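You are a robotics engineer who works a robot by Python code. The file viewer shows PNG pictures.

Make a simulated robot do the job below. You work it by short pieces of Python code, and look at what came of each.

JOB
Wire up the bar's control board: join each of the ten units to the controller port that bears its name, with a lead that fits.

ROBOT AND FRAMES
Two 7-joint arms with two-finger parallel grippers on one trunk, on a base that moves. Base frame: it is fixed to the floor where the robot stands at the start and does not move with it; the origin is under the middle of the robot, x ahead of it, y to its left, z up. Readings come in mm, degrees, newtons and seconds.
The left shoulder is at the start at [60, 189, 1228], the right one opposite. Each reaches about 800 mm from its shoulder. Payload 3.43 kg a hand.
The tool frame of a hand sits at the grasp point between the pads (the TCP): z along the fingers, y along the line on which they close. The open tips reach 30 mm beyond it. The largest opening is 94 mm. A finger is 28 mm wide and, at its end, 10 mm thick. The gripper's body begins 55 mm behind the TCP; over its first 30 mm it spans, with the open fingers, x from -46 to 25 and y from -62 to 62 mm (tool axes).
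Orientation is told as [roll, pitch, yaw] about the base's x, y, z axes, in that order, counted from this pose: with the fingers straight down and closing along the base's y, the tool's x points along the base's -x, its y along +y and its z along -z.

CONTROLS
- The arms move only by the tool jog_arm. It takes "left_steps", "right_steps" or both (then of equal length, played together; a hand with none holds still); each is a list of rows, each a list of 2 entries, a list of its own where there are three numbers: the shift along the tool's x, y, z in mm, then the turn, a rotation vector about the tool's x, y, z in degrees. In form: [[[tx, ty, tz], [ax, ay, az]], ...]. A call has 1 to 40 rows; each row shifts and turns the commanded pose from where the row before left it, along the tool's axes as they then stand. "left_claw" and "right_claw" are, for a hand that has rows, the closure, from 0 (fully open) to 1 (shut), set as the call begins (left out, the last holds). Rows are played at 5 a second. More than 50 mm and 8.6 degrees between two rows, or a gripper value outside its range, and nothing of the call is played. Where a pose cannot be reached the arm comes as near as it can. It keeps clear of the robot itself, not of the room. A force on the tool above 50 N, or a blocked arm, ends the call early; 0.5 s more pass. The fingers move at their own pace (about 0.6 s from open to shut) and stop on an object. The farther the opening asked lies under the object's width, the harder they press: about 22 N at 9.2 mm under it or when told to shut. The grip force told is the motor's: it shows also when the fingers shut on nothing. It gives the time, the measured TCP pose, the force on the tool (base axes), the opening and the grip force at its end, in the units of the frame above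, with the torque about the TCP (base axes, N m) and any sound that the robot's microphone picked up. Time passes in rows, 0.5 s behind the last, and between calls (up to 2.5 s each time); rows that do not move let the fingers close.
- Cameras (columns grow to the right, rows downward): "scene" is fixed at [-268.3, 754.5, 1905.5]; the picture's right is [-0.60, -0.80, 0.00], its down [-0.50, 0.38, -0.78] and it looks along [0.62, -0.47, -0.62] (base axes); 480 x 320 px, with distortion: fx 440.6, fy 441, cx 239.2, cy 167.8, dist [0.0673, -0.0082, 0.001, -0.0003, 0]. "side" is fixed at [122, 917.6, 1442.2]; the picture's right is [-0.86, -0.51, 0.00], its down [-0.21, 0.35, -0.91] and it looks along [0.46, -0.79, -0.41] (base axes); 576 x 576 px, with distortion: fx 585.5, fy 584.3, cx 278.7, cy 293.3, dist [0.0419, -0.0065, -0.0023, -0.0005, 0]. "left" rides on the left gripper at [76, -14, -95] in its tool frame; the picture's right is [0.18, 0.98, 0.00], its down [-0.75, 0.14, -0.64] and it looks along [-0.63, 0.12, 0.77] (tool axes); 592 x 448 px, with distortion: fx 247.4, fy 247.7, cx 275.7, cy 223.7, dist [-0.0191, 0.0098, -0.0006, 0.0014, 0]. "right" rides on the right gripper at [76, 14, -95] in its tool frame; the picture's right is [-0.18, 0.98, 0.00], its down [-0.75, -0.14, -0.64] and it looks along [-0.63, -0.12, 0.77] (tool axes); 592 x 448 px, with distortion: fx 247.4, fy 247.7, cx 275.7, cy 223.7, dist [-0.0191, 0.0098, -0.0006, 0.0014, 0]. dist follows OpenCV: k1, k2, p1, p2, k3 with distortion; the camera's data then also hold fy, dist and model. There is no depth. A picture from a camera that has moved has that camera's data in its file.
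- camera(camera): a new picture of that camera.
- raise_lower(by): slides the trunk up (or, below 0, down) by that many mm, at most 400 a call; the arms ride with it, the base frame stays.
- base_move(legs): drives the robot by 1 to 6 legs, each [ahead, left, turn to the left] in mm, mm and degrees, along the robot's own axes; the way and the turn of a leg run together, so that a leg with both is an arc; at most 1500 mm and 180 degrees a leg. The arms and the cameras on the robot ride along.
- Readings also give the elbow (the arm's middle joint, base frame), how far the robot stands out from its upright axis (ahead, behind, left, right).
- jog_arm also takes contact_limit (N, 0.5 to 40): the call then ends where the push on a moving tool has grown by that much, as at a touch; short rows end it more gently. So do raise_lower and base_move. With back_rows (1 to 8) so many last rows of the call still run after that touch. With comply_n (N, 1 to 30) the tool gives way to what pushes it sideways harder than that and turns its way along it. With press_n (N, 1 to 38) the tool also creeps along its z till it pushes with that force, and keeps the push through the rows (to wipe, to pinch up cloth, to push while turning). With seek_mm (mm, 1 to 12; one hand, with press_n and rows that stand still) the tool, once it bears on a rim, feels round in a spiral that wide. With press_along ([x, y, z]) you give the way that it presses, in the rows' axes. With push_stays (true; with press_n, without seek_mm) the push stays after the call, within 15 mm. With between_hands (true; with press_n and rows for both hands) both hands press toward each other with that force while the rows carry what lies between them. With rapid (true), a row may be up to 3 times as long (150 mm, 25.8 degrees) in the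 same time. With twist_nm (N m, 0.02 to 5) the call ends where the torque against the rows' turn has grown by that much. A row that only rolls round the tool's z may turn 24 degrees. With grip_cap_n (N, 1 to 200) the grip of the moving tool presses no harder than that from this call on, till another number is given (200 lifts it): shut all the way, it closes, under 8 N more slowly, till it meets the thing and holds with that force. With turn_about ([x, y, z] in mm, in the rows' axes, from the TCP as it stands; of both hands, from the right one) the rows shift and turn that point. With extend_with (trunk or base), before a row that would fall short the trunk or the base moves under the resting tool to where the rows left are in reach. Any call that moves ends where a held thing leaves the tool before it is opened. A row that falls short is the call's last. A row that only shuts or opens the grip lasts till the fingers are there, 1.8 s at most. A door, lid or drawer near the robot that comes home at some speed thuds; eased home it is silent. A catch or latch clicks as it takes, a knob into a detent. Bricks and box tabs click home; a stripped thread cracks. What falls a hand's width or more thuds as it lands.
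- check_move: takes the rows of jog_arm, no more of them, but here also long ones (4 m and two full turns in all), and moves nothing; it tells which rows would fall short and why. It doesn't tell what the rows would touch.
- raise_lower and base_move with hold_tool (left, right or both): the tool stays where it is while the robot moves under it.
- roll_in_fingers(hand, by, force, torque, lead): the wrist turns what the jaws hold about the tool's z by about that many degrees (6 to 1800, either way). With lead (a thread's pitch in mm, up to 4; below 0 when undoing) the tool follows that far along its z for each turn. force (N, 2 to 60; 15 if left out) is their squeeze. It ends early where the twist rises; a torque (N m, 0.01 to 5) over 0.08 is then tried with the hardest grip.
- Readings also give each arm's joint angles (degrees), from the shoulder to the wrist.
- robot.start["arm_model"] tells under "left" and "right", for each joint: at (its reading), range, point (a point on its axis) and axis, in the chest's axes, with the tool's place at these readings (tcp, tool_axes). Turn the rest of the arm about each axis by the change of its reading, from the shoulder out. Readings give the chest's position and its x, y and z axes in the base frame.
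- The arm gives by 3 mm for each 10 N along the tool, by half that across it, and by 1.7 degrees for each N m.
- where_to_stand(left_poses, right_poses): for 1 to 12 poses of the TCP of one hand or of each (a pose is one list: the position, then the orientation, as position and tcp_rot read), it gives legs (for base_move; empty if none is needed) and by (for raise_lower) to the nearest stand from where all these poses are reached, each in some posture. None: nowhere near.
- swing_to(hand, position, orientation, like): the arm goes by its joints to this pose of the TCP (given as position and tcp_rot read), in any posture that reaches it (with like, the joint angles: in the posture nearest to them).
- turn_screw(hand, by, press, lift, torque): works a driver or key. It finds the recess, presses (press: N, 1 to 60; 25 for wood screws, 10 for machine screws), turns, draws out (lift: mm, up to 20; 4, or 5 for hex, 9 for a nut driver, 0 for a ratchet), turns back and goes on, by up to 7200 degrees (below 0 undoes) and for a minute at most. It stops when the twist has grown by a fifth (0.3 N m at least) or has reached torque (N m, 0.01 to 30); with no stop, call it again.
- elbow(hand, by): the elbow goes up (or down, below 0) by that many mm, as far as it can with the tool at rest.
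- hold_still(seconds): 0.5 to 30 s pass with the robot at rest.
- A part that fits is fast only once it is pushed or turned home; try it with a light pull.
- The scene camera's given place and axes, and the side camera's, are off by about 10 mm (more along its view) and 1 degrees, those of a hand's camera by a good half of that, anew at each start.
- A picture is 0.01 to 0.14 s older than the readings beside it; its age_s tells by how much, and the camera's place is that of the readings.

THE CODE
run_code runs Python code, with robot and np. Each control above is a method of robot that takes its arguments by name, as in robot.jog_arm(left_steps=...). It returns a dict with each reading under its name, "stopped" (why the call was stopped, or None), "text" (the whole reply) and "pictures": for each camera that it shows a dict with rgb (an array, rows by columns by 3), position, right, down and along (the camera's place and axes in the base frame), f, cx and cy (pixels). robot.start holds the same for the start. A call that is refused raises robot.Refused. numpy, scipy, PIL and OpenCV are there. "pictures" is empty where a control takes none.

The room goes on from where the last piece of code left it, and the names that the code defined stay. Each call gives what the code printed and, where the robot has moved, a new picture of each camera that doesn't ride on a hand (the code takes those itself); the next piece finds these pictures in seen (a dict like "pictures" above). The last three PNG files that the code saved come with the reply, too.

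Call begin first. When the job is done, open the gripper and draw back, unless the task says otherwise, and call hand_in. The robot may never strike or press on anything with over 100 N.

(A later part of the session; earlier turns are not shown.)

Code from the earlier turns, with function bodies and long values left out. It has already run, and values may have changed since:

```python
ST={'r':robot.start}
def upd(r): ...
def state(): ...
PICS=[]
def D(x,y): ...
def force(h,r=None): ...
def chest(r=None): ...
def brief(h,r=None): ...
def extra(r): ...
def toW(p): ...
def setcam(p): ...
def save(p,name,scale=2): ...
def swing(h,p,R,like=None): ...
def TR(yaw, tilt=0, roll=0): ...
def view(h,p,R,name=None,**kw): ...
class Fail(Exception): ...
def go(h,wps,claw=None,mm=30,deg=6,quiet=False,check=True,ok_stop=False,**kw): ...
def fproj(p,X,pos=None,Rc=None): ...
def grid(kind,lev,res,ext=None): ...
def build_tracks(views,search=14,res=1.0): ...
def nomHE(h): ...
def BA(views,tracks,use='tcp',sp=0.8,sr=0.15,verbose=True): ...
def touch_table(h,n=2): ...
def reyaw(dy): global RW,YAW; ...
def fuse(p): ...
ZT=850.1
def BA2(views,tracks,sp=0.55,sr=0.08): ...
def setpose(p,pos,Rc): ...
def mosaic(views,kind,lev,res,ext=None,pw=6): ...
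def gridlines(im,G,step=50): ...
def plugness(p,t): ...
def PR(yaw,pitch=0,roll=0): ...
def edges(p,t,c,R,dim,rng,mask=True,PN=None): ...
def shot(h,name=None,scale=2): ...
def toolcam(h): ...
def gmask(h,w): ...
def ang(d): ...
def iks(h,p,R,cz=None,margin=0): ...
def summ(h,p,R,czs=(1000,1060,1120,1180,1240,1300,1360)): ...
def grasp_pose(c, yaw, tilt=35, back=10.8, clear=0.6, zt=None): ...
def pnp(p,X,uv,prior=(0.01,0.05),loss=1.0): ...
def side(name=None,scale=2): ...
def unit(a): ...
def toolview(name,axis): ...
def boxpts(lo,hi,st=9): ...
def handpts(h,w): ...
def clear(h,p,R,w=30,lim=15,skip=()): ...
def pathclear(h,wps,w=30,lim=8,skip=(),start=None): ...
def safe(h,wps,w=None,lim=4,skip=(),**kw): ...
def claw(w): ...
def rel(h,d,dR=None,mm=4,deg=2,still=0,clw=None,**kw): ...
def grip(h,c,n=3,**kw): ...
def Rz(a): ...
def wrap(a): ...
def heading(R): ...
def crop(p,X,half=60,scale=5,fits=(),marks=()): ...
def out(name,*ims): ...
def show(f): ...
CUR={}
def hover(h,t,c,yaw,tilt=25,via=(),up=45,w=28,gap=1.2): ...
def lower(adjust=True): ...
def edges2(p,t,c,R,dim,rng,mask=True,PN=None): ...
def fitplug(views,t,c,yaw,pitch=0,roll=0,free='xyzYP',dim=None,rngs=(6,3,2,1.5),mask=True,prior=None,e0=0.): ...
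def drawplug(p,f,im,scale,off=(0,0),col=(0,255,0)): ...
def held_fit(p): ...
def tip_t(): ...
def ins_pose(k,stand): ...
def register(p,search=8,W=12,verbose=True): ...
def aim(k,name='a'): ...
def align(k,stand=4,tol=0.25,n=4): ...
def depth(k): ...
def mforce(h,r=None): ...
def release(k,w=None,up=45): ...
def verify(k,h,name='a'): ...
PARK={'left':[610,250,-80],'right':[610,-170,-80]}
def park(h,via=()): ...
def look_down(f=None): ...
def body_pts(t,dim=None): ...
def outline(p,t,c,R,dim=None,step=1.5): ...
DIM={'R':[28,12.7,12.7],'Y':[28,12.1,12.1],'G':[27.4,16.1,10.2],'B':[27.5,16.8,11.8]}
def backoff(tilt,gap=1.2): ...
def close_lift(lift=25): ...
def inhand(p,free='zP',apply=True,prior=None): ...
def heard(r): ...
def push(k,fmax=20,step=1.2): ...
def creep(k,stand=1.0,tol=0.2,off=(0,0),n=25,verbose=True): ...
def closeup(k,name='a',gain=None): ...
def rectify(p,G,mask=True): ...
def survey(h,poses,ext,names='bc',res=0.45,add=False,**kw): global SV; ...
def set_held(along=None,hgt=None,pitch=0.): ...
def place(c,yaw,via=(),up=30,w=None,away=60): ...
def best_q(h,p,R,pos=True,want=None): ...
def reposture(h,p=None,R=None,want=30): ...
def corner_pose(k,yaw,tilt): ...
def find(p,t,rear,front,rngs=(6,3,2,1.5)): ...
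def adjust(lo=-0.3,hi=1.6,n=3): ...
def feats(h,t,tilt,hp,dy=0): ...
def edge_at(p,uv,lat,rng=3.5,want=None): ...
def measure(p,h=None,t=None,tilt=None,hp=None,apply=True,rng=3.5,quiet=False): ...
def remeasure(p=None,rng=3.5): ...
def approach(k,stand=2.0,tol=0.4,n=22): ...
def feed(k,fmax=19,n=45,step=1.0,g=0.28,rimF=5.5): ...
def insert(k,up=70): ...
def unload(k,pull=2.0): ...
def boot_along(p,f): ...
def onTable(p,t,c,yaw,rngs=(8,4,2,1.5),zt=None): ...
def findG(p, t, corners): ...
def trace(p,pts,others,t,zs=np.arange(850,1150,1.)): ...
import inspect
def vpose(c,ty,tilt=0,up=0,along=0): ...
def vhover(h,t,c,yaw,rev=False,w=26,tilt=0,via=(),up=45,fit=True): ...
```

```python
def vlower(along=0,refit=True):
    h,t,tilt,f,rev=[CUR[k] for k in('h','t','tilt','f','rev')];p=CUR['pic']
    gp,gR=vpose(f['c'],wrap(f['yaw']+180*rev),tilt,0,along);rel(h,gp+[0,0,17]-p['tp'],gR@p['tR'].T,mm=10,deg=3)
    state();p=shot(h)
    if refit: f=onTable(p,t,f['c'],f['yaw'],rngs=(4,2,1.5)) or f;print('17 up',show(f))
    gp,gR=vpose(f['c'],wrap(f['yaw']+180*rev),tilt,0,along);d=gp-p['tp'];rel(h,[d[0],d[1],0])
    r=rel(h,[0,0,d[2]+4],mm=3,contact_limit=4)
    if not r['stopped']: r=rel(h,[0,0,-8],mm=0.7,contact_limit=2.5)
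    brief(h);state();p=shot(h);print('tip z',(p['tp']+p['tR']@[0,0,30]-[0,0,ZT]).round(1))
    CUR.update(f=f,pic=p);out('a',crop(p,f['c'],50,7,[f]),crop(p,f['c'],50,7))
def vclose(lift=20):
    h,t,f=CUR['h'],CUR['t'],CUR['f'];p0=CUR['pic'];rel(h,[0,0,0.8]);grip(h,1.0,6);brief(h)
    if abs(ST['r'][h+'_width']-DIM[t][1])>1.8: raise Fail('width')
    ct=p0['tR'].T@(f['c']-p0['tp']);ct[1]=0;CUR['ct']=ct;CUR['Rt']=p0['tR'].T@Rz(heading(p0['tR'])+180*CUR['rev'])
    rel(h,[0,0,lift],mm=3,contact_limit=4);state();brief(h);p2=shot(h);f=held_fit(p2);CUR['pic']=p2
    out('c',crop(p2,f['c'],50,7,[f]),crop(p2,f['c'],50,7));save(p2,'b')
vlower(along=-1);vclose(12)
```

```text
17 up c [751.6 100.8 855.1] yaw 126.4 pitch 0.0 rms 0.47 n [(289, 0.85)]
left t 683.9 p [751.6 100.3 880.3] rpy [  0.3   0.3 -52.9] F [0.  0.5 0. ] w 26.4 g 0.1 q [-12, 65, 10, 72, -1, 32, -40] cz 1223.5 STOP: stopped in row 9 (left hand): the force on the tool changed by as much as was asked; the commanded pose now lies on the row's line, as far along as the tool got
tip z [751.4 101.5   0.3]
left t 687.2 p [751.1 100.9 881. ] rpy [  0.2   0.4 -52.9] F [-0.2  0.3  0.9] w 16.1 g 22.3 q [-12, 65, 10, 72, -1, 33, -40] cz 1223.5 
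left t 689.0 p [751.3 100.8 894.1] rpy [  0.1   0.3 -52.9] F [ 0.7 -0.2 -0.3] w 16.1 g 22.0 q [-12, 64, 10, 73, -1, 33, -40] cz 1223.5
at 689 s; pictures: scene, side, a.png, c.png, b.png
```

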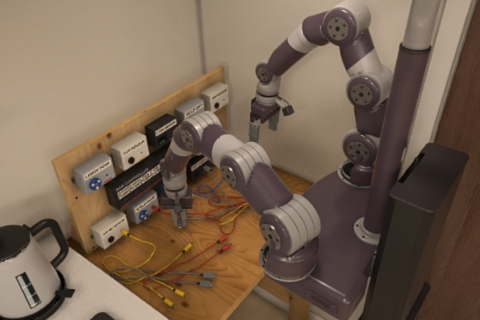

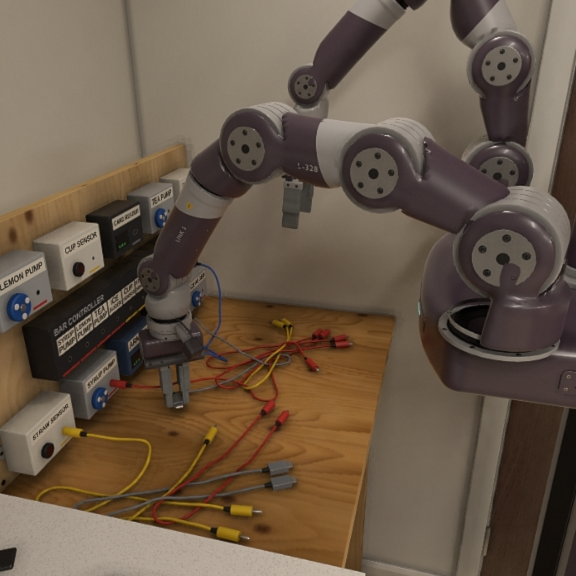

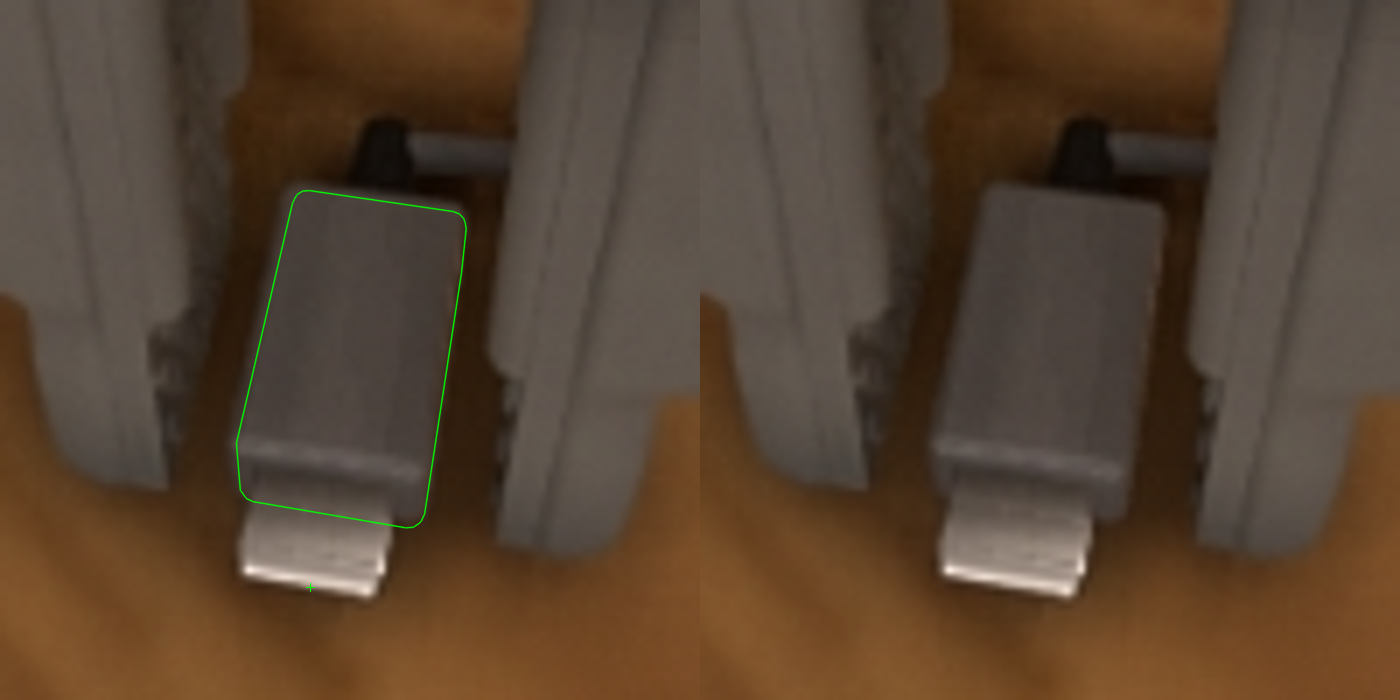

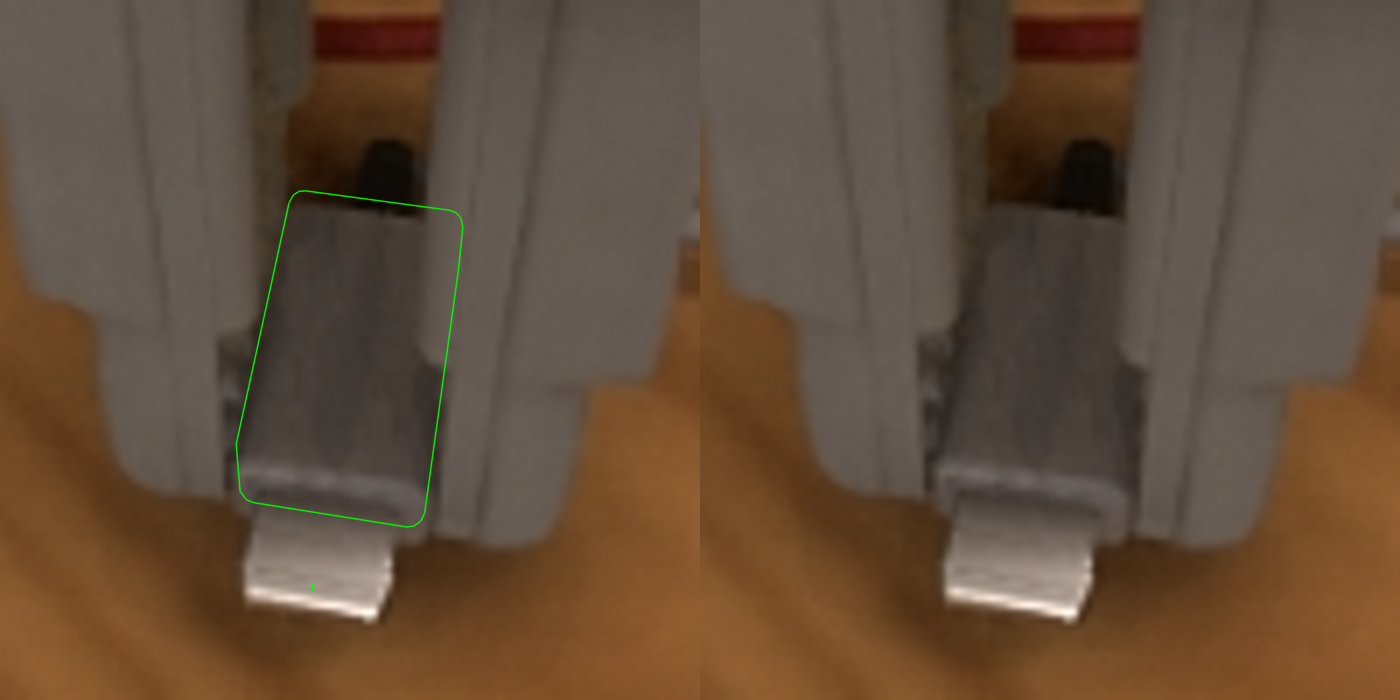

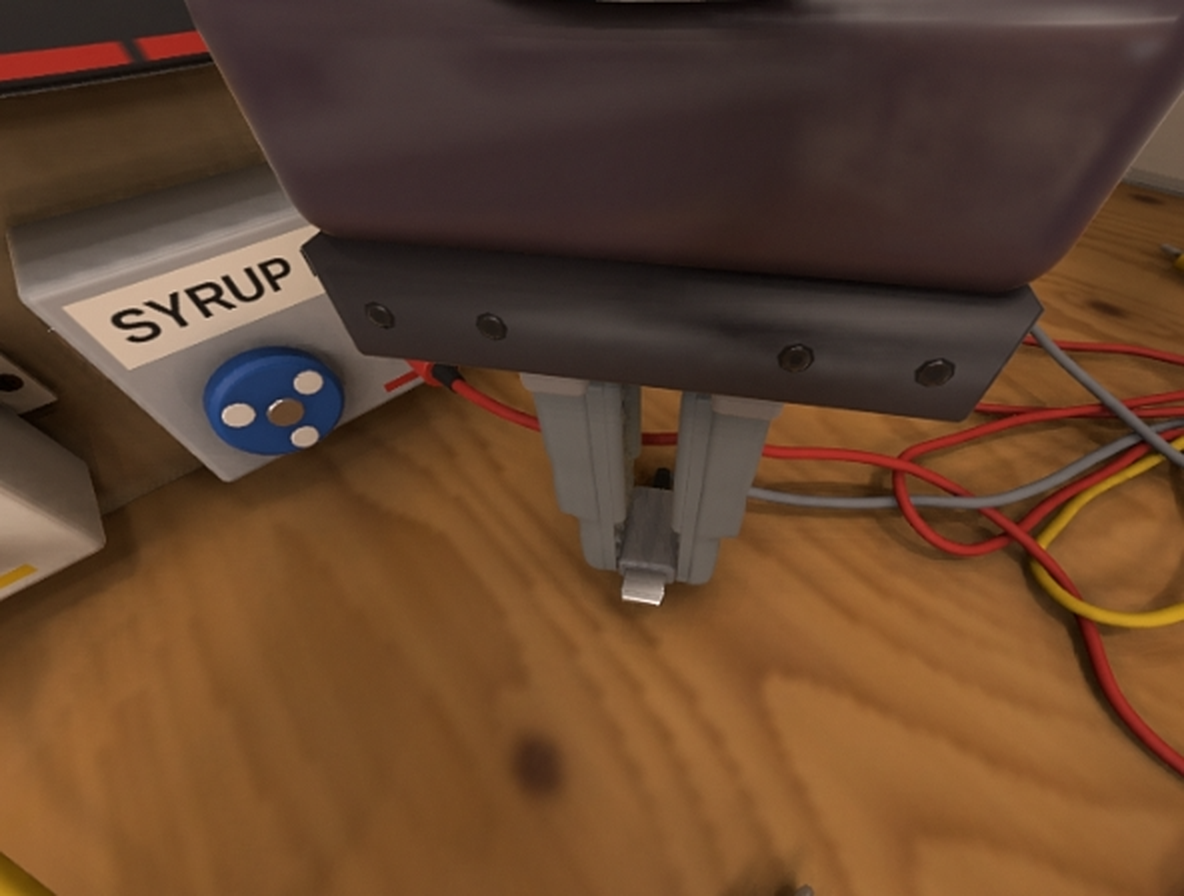

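```python
CUR['ct'][2]+=0.8
p=place([740,120],55,up=14)
f=onTable(p,'G',(740,120),55);print(show(f));out('a',crop(p,[740,120,855],70,5,[f]));brief('left')
```

```text
left t 694.3 p [741.  120.5 882.6] rpy [   0.3    0.  -124.9] F [-0.3  1.4 -0.5] w 16.1 g 22.1 q [-10, 62, 13, 76, 0, 29, -115] cz 1223.5 STOP: stopped in row 7 (left hand): the force on the tool changed by as much as was asked; the commanded pose now lies on the row's line, as far along as the tool got
c [739.1 120.8 855.1] yaw 55.2 pitch 0.0 rms 0.26 n [(292, 0.63)]
left t 698.8 p [738.  119.8 941.9] rpy [   0.3    0.  -124.9] F [-0.5 -0.1 -0.1] w 26.0 g 0.0 q [-10, 53, 12, 81, 0, 33, -114] cz 1223.5
at 699 s; pictures: scene, side, b.png, a.png
```

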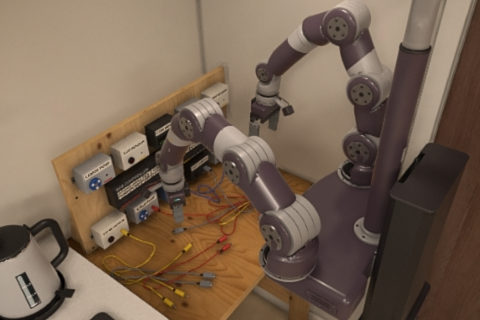

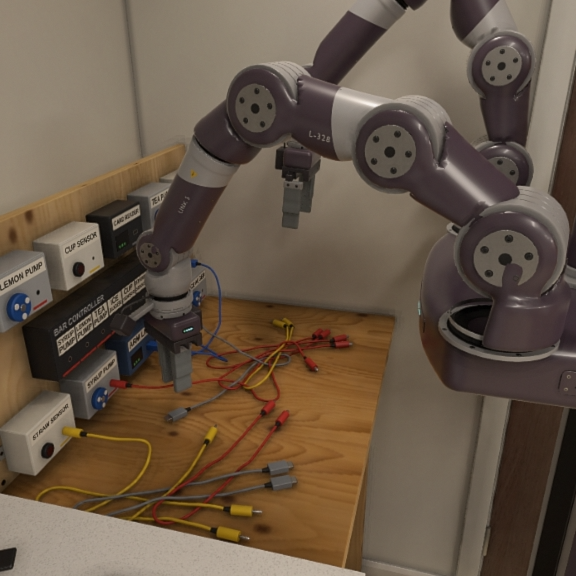

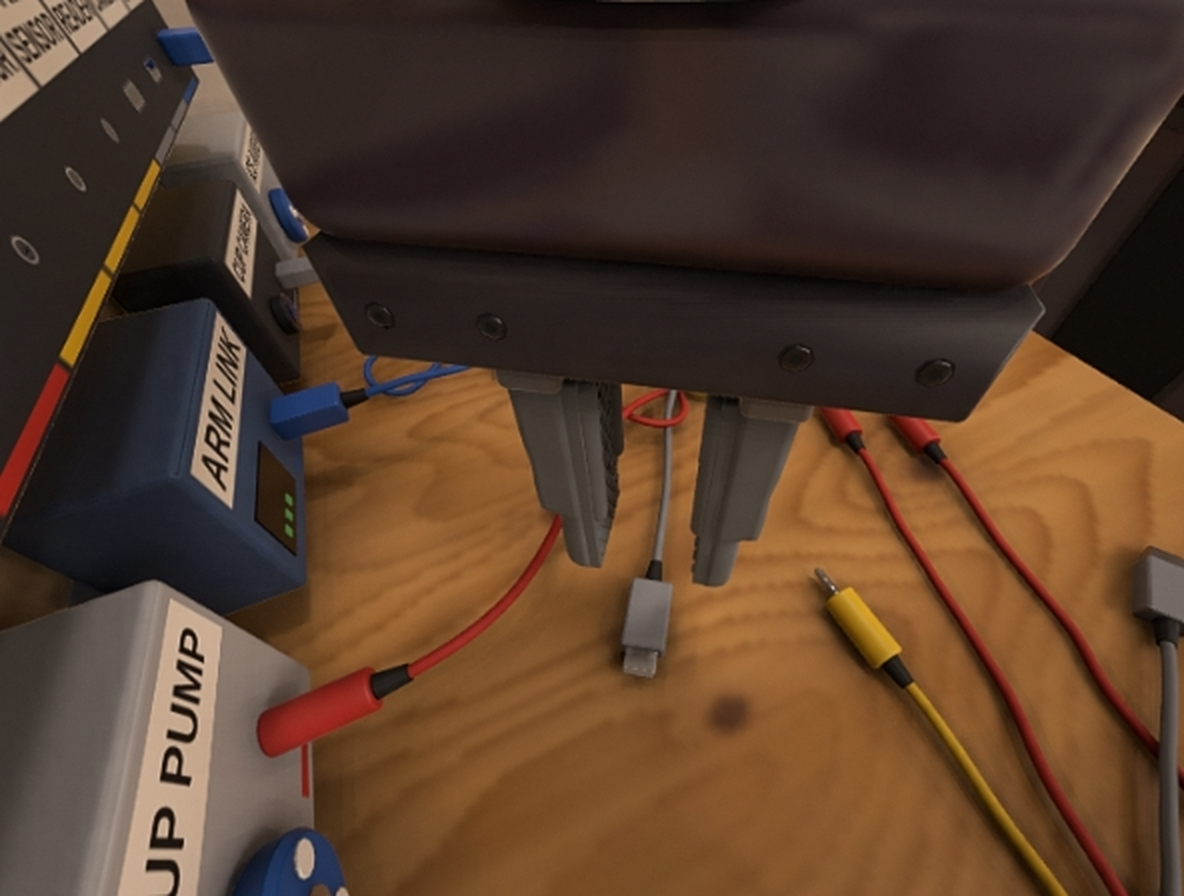

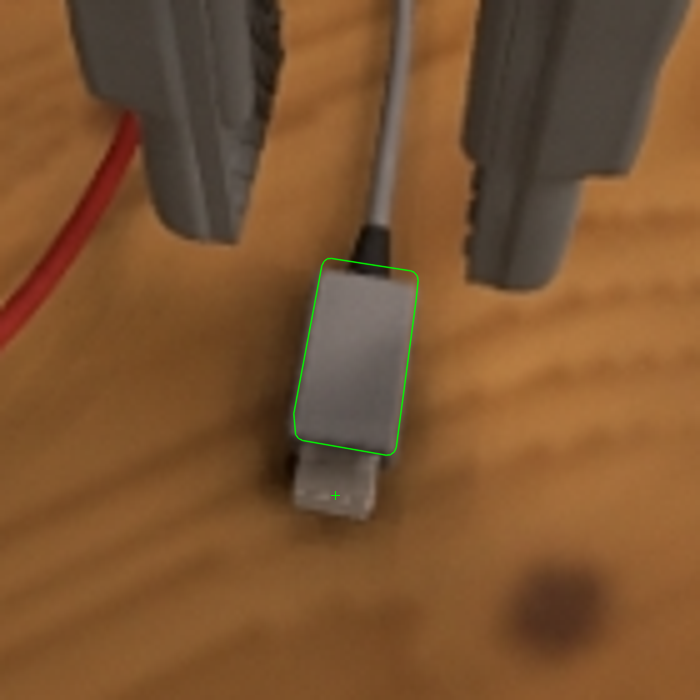

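```python
park('left',via=[((700,150,1030),TR(-60,0))])
CUR['name']='GB1'
f=hover('right','G',(740.5,122.5),56.5,25,via=[((660,-20,1040),TR(35,10))],w=26,up=45)
```

```text
left t 703.7 p [ 611.4  251.  1144.4] rpy [ 0.2 -5.  -0.4] F [-0.2 -0.1  0. ] w 26.0 g 0.1 q [8, 6, 13, 117, 1, 39, -9] cz 1223.5 
clear [(1.1, 'finger', 'table')]
right t 707.9 p [734.2 112.9 929.5] rpy [ -0.  -25.2  56.4] F [ 0.1  0.7 -0.2] w 26.4 g 0.1 q [-28, 48, 33, 66, 47, 16, -73] cz 1222.8 
c [740.1 121.6 855.1] yaw 57.5 pitch 0.0 rms 0.55 n [(293, 0.61)]
at 708 s; pictures: scene, side, a.png, b.png
```

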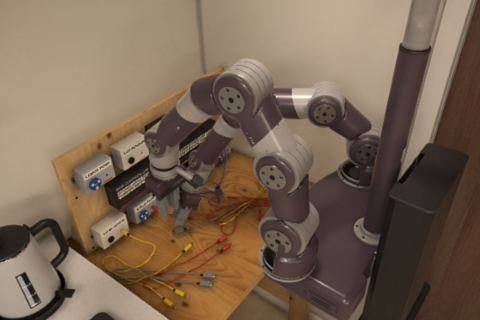

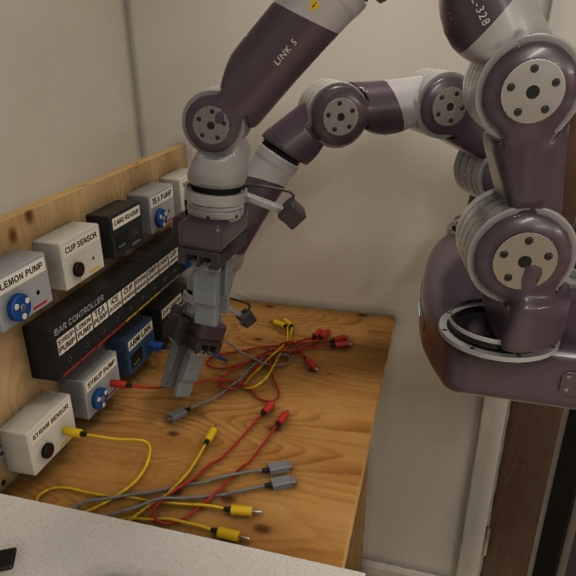

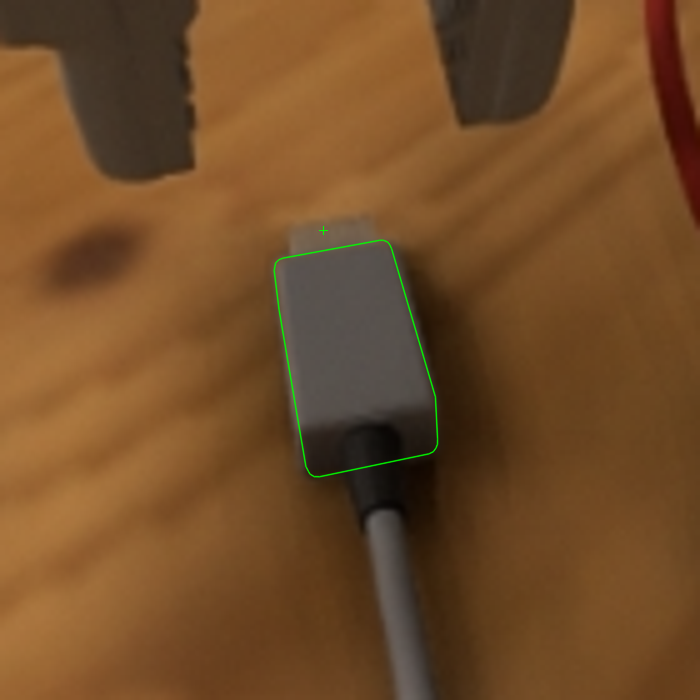

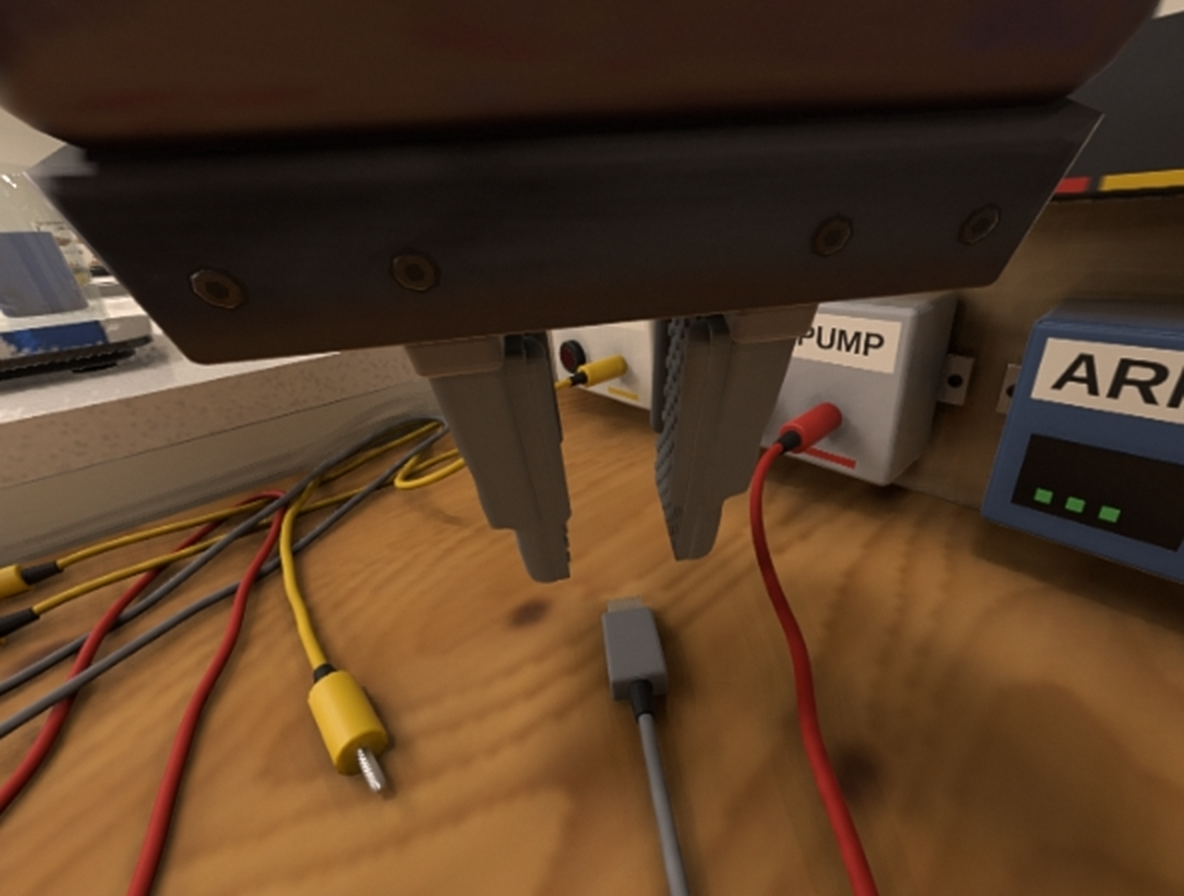

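```python
def C2D(p,X,half,scale,pts):
    c=(np.array([591,447])-fproj(p,np.array(X,float))).round()-half
    return [tuple((c+(np.array(q)+.5)/scale)*2-.5) for q in pts]
p=CUR['pic'];cs=C2D(p,CUR['f']['c'],70,5,[(298,424),(436,402),(392,240),(275,257)]);print(np.round(cs))
f=findG(p,'G',cs);CUR['f']=f;out('c',crop(p,f['c'],70,5,[f]))
lower()
```

```text
[[611. 679.]
 [666. 670.]
 [648. 606.]
 [602. 612.]]
guess [740.  121.3 859.8] 56.2 26.844253298782768 c [740.1 121.5 855.1] yaw 57.5 pitch 0.0 rms 0.55 n [(293, 0.61)]
16 up c [740.7 122.4 855.1] yaw 55.0 pitch 0.0 rms 0.72 n [(294, 0.56)]
right t 714.2 p [733.2 112.6 883. ] rpy [  0.1 -25.1  55. ] F [ 0.2 -0.3  0.1] w 26.4 g 0.1 q [-28, 53, 37, 58, 53, 14, -77] cz 1222.8 STOP: stopped in row 10 (right hand): the force on the tool changed by as much as was asked; the commanded pose now lies on the row's line, as far along as the tool got
corner z -0.5
c [740.  121.1 855.3] yaw 54.4 pitch 0.0 rms 0.77 n [(295, 0.45)]
plug middle from corner: along 11.2 (want 12.8) side -1.1 up 5.7 yaw diff -0.6
at 715 s; pictures: scene, side, c.png, a.png
```

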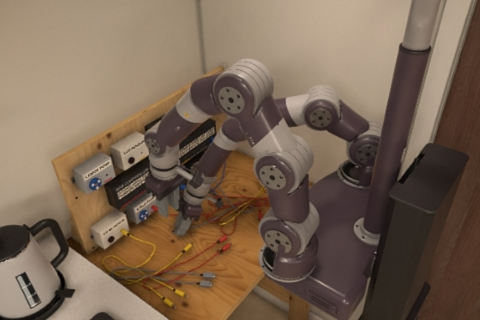

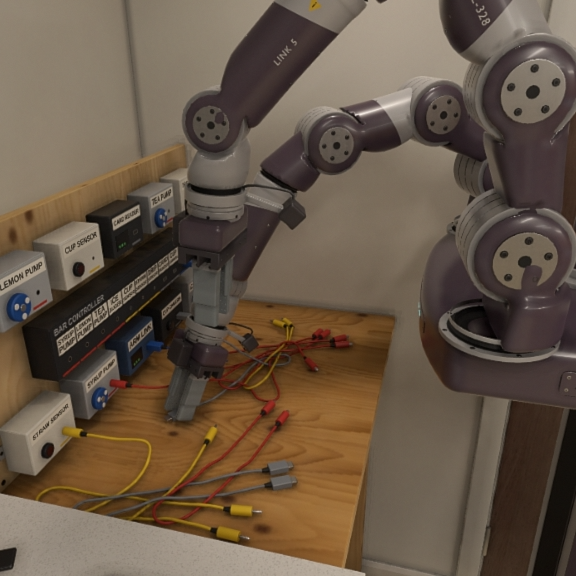

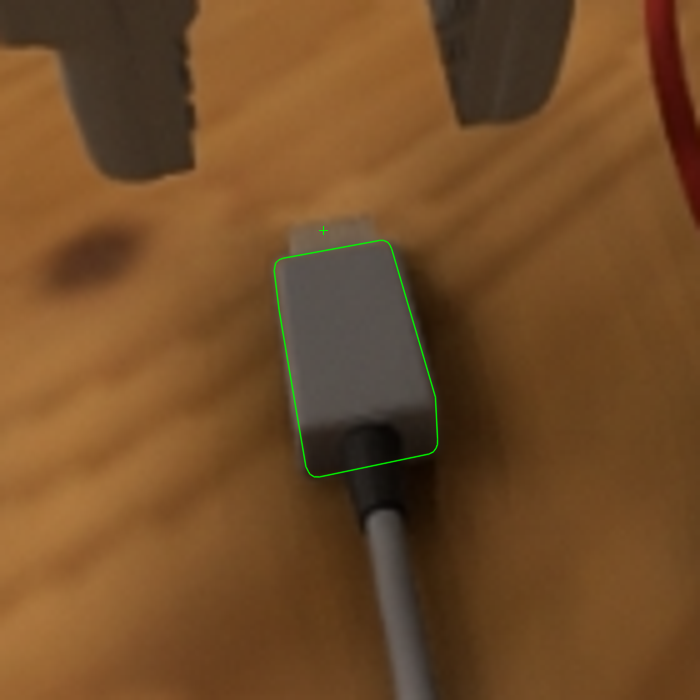

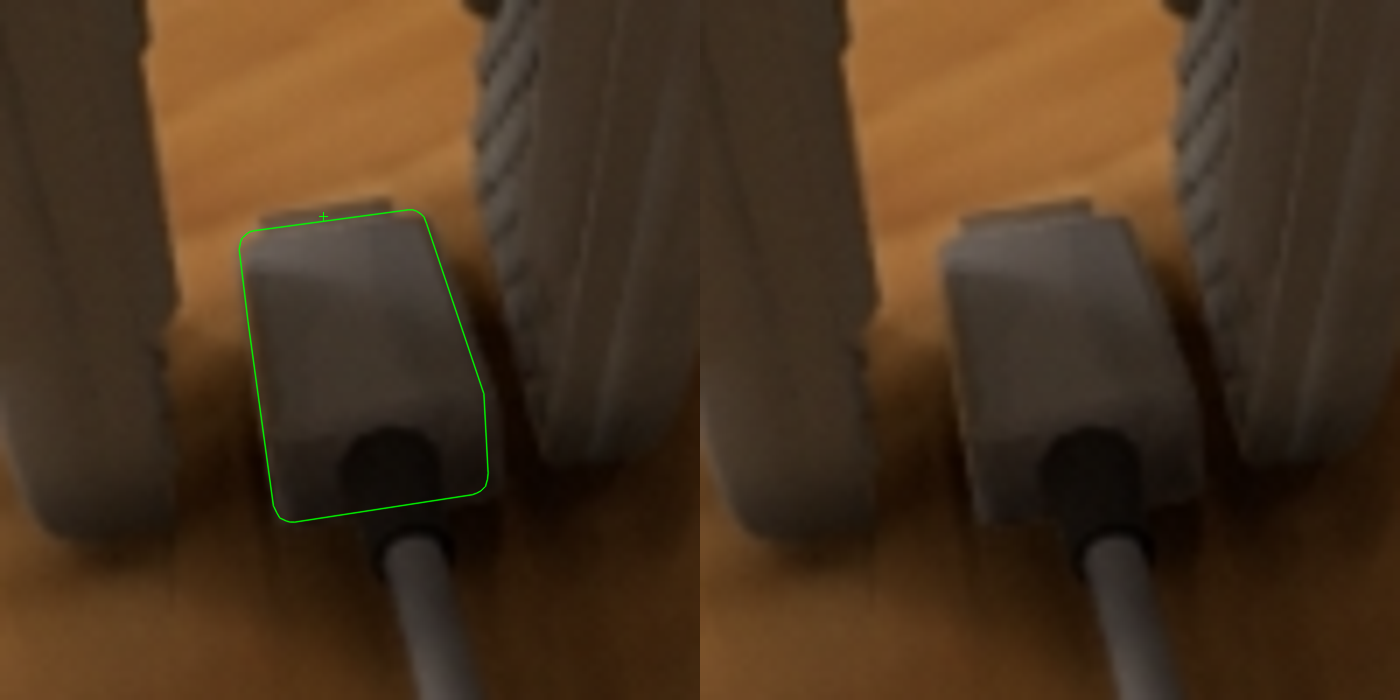

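```python
adjust();close_lift(25);print(CUR['hp'])
```

```text
corner z 0.2
c [741.3 120.9 856. ] yaw 57.5 pitch 0.0 rms 0.40 n [(296, 0.36)]
plug middle from corner: along 12.5 (want 12.8) side -0.8 up 5.7 yaw diff 2.6
right t 720.2 p [733.8 111.5 883.8] rpy [  0.  -25.1  55. ] F [-0.6 -0.  -0.4] w 15.7 g 21.6 q [-28, 53, 38, 58, 53, 14, -77] cz 1222.8 
right t 723.0 p [734.4 110.4 908.4] rpy [  0.  -25.1  55. ] F [-0.3 -0.4 -0.1] w 15.7 g 22.0 q [-28, 50, 36, 62, 50, 15, -74] cz 1222.8 
(np.float64(12.511662237014404), np.float64(5.7000000000000455), 0.0)
at 723 s; pictures: scene, side, a.png, b.png
```

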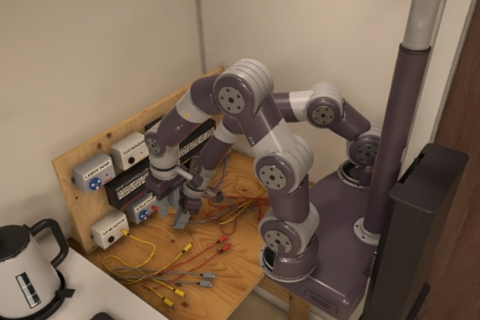

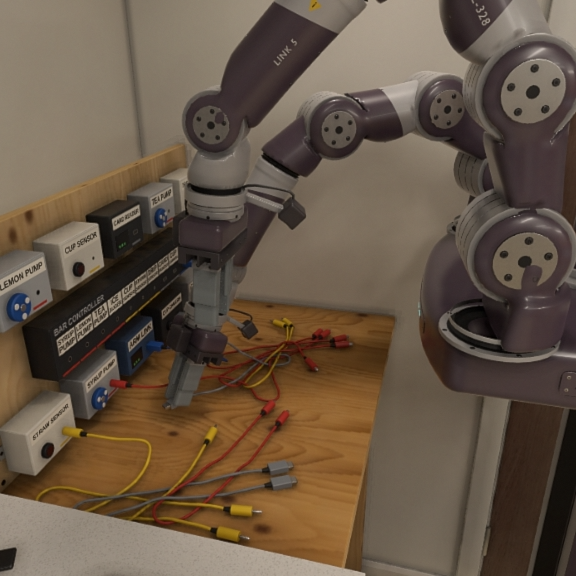

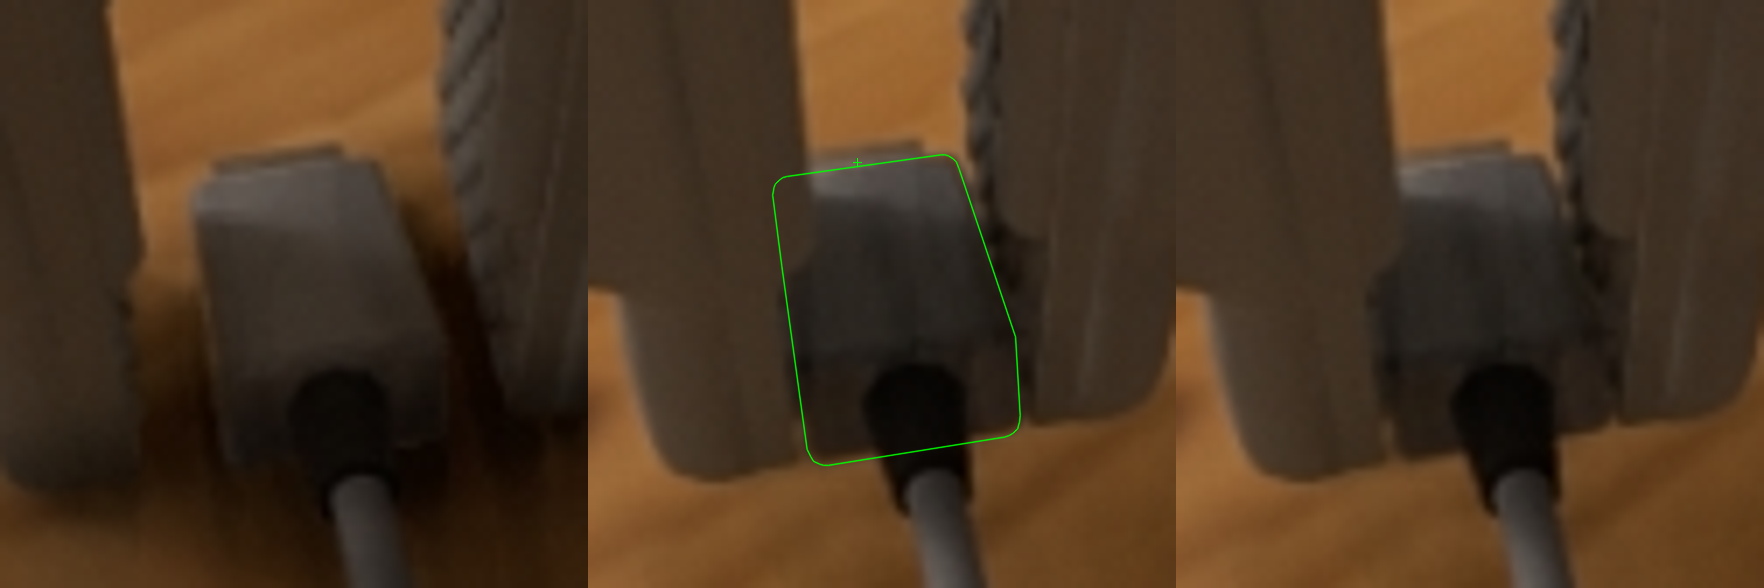

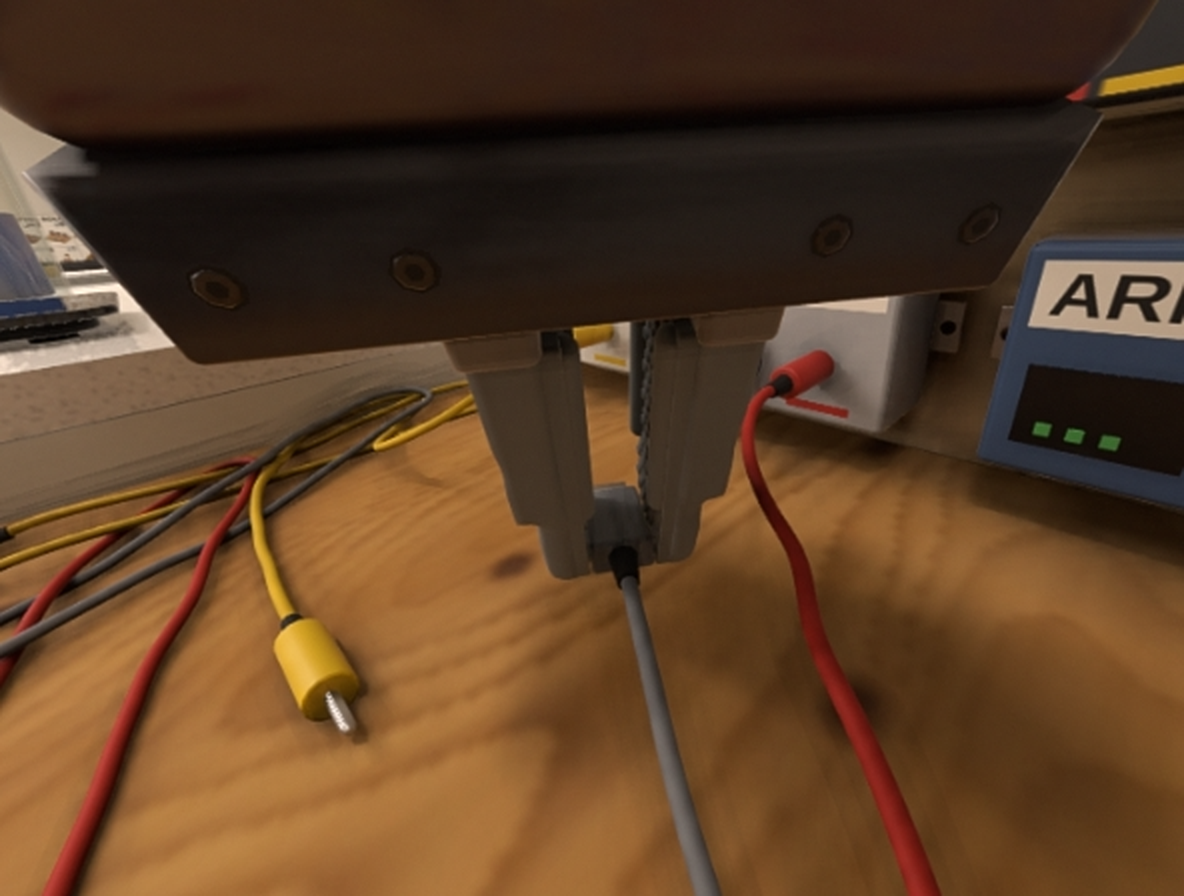

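```python
ip,iR=ins_pose('c8',22);print(ip,summ('right',ip,iR,(1120,1180,1240,1300)),clear('right',ip+[30,0,0],iR,26))
safe('right',[((735,50,980),TR(35,25)),((755,-70,1022),TR(10,25))],contact_limit=4);state();shot('right','a')
```

```text
[ 800.72 -146.18 1023.41]  | 1120: q6 24..51 q5 -2 q7 4 | 1180: q6 15..42 q5 -2 q7 5 | 1240: q6 8..34 q5 -3 q7 6 | 1300: q6 1..30 q5 -5 q7 8 [(1.2, 'finger', 'ctrl'), (10.3, 'block', 'ut3'), (12.8, 'block', 'disct3'), (13.7, 'finger', 'plugc9')]
right t 732.5 p [ 753.6  -71.2 1022. ] rpy [  0.7 -24.9  10. ] F [-0.5  0.4 -0.9] w 15.7 g 21.7 q [-12, 49, -12, 116, -3, 2, 4] cz 1222.8
at 733 s; pictures: scene, side, a.png
```

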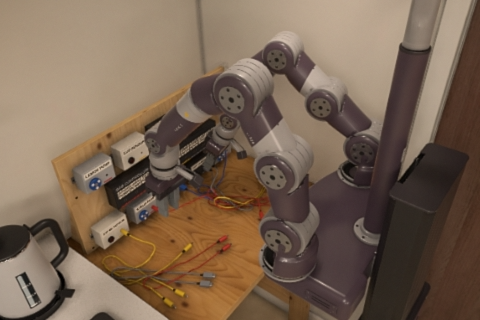

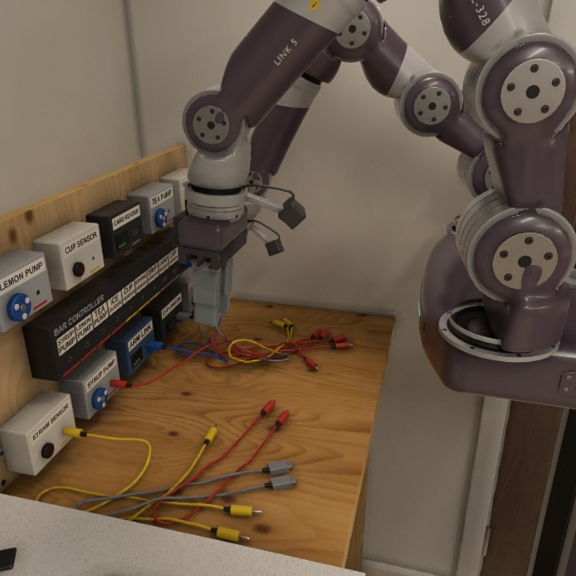

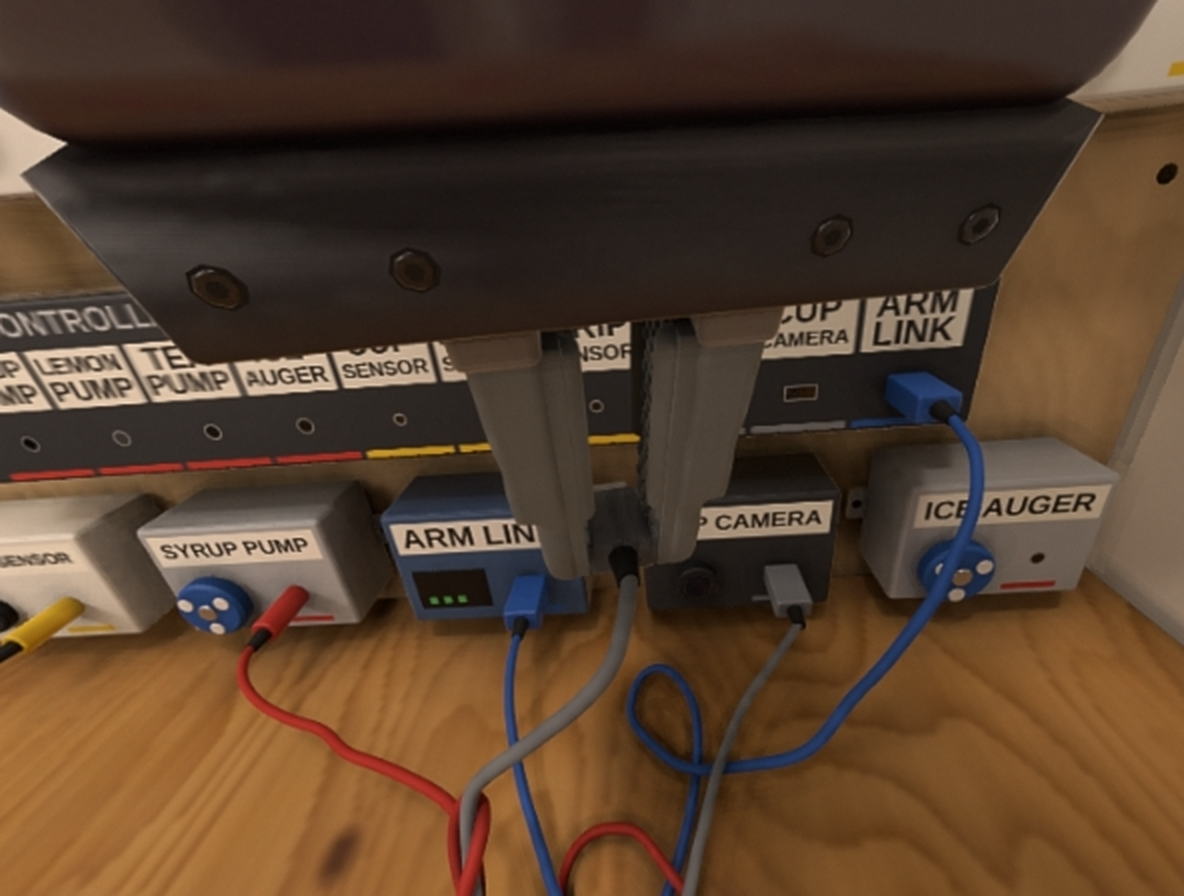

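```python
r=upd(robot.raise_lower(by=-70,hold_tool='right'));brief('right');extra(r)
safe('right',[(ip,iR)],contact_limit=4);state();aim('c8','c');save(CUR['pic'],'b')
```

```text
right t 734.6 p [ 753.7  -70.8 1021.6] rpy [  0.  -24.9  10. ] F [0.6 0.2 0.1] w 15.7 g 21.7 q [-12, 41, -15, 116, -4, 12, 6] cz 1157.1 
right t 739.4 p [ 801.4 -144.4 1022.9] rpy [  0.1 -25.2  -0.1] F [1.3 0.9 0.3] w 15.7 g 21.9 q [-4, 46, -16, 106, -4, 18, 7] cz 1157.0 
register n 82 med 0.08 dtcp [ 0.68 -0.27  0.46] drot [0.11 0.05 0.11]
socket - tip [20.76 -1.1  -0.23] axis yaw 0.1 pitch 0.0
at 740 s; pictures: scene, side, c.png, b.png
```

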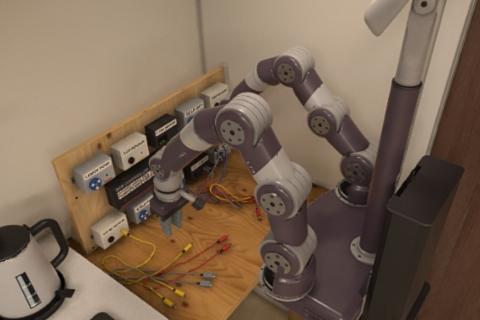

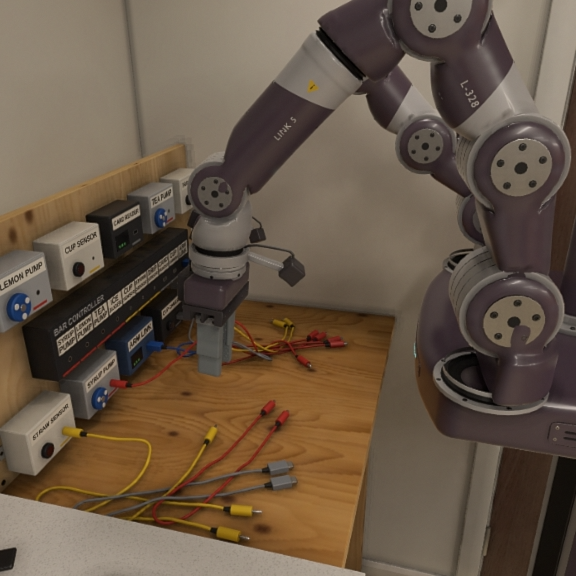

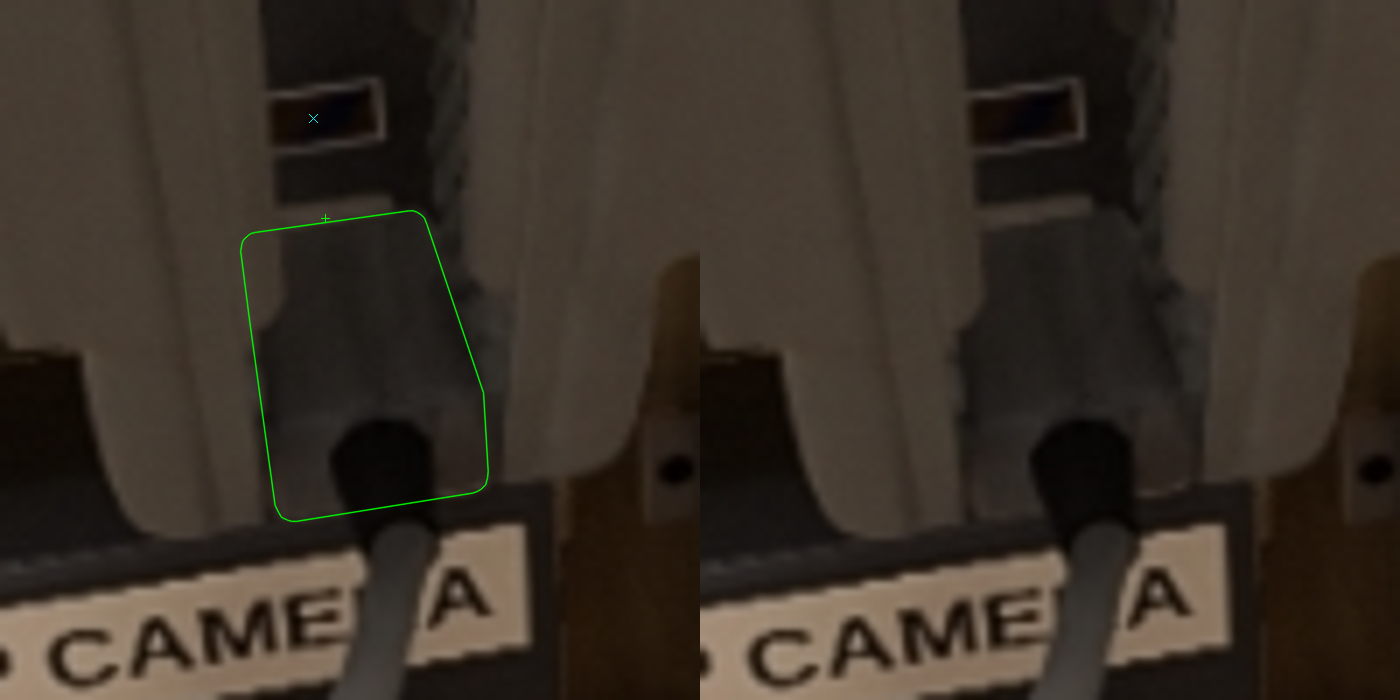

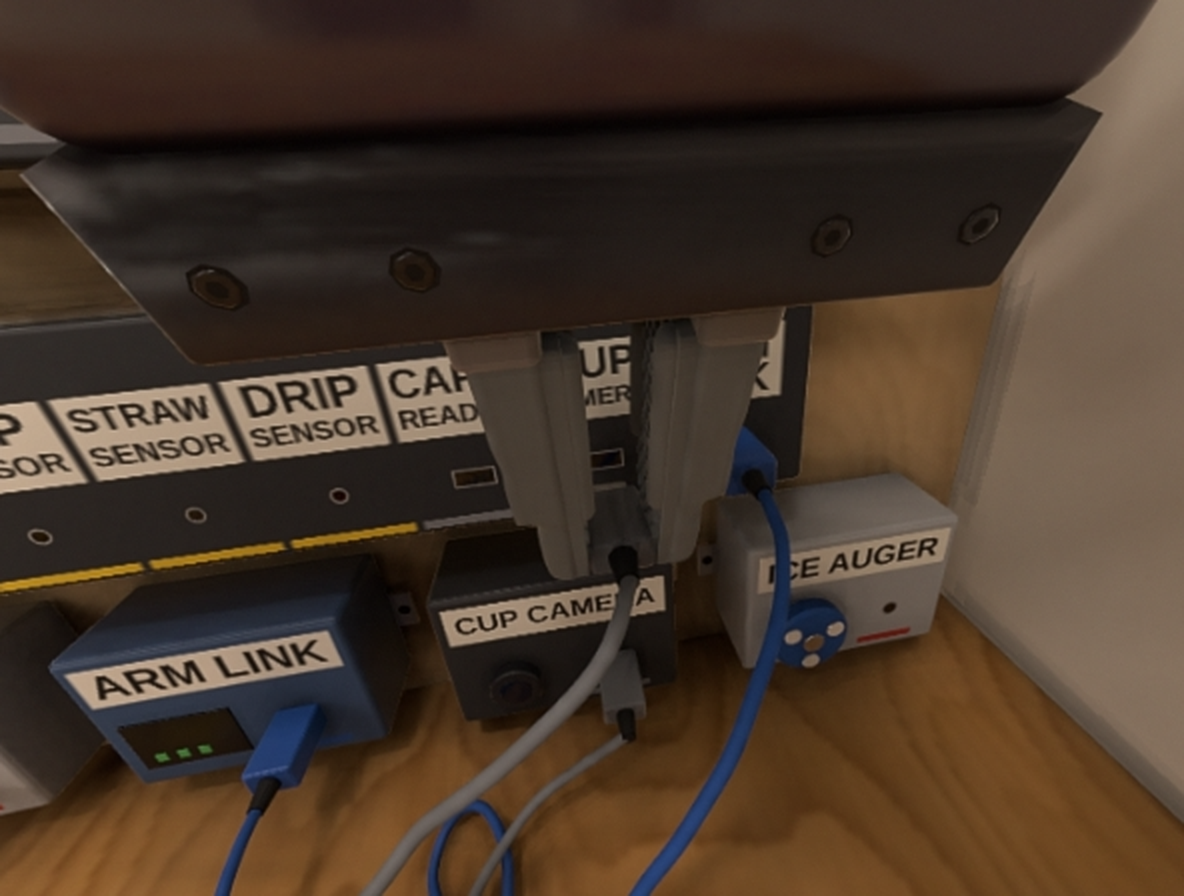

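```python
print(insert('c8',up=50))
```

```text
approach [[20.8, -1.1, -0.2], [9.9, 0.9, -0.7], [8.0, -0.0, 0.4], [6.1, -1.0, 0.7], [5.3, 0.1, 0.7], [3.2, 0.8, -0.4], [1.8, -0.3, -0.4], [1.7, -0.1, -0.3]] rot err 0.2
[-1,1,0][-0.8,0.1,0.3] [-1,1,-1][-0.8,0.1,0.3] [-2,0,2][0.0,-0.5,0.2] [-4,1,1][0.9,-0.4,0.3] [-5,1,1][0.9,-0.3,0.3] [-6,1,1][1.3,-0.3,0.3]
[]
rim
right t 752.5 p [ 823.9 -147.  1023. ] rpy [  0.2 -24.7   0. ] F [-6.4  1.2  1.4] w 15.7 g 21.6 q [-3, 50, -16, 99, -3, 22, 5] cz 1155.9 
measure: h 6.19 pitch 1.1 (was 5.70 0.0) contrast 19 27  tip dz 0.91
False
at 753 s; pictures: scene, side, c.png, a.png
```

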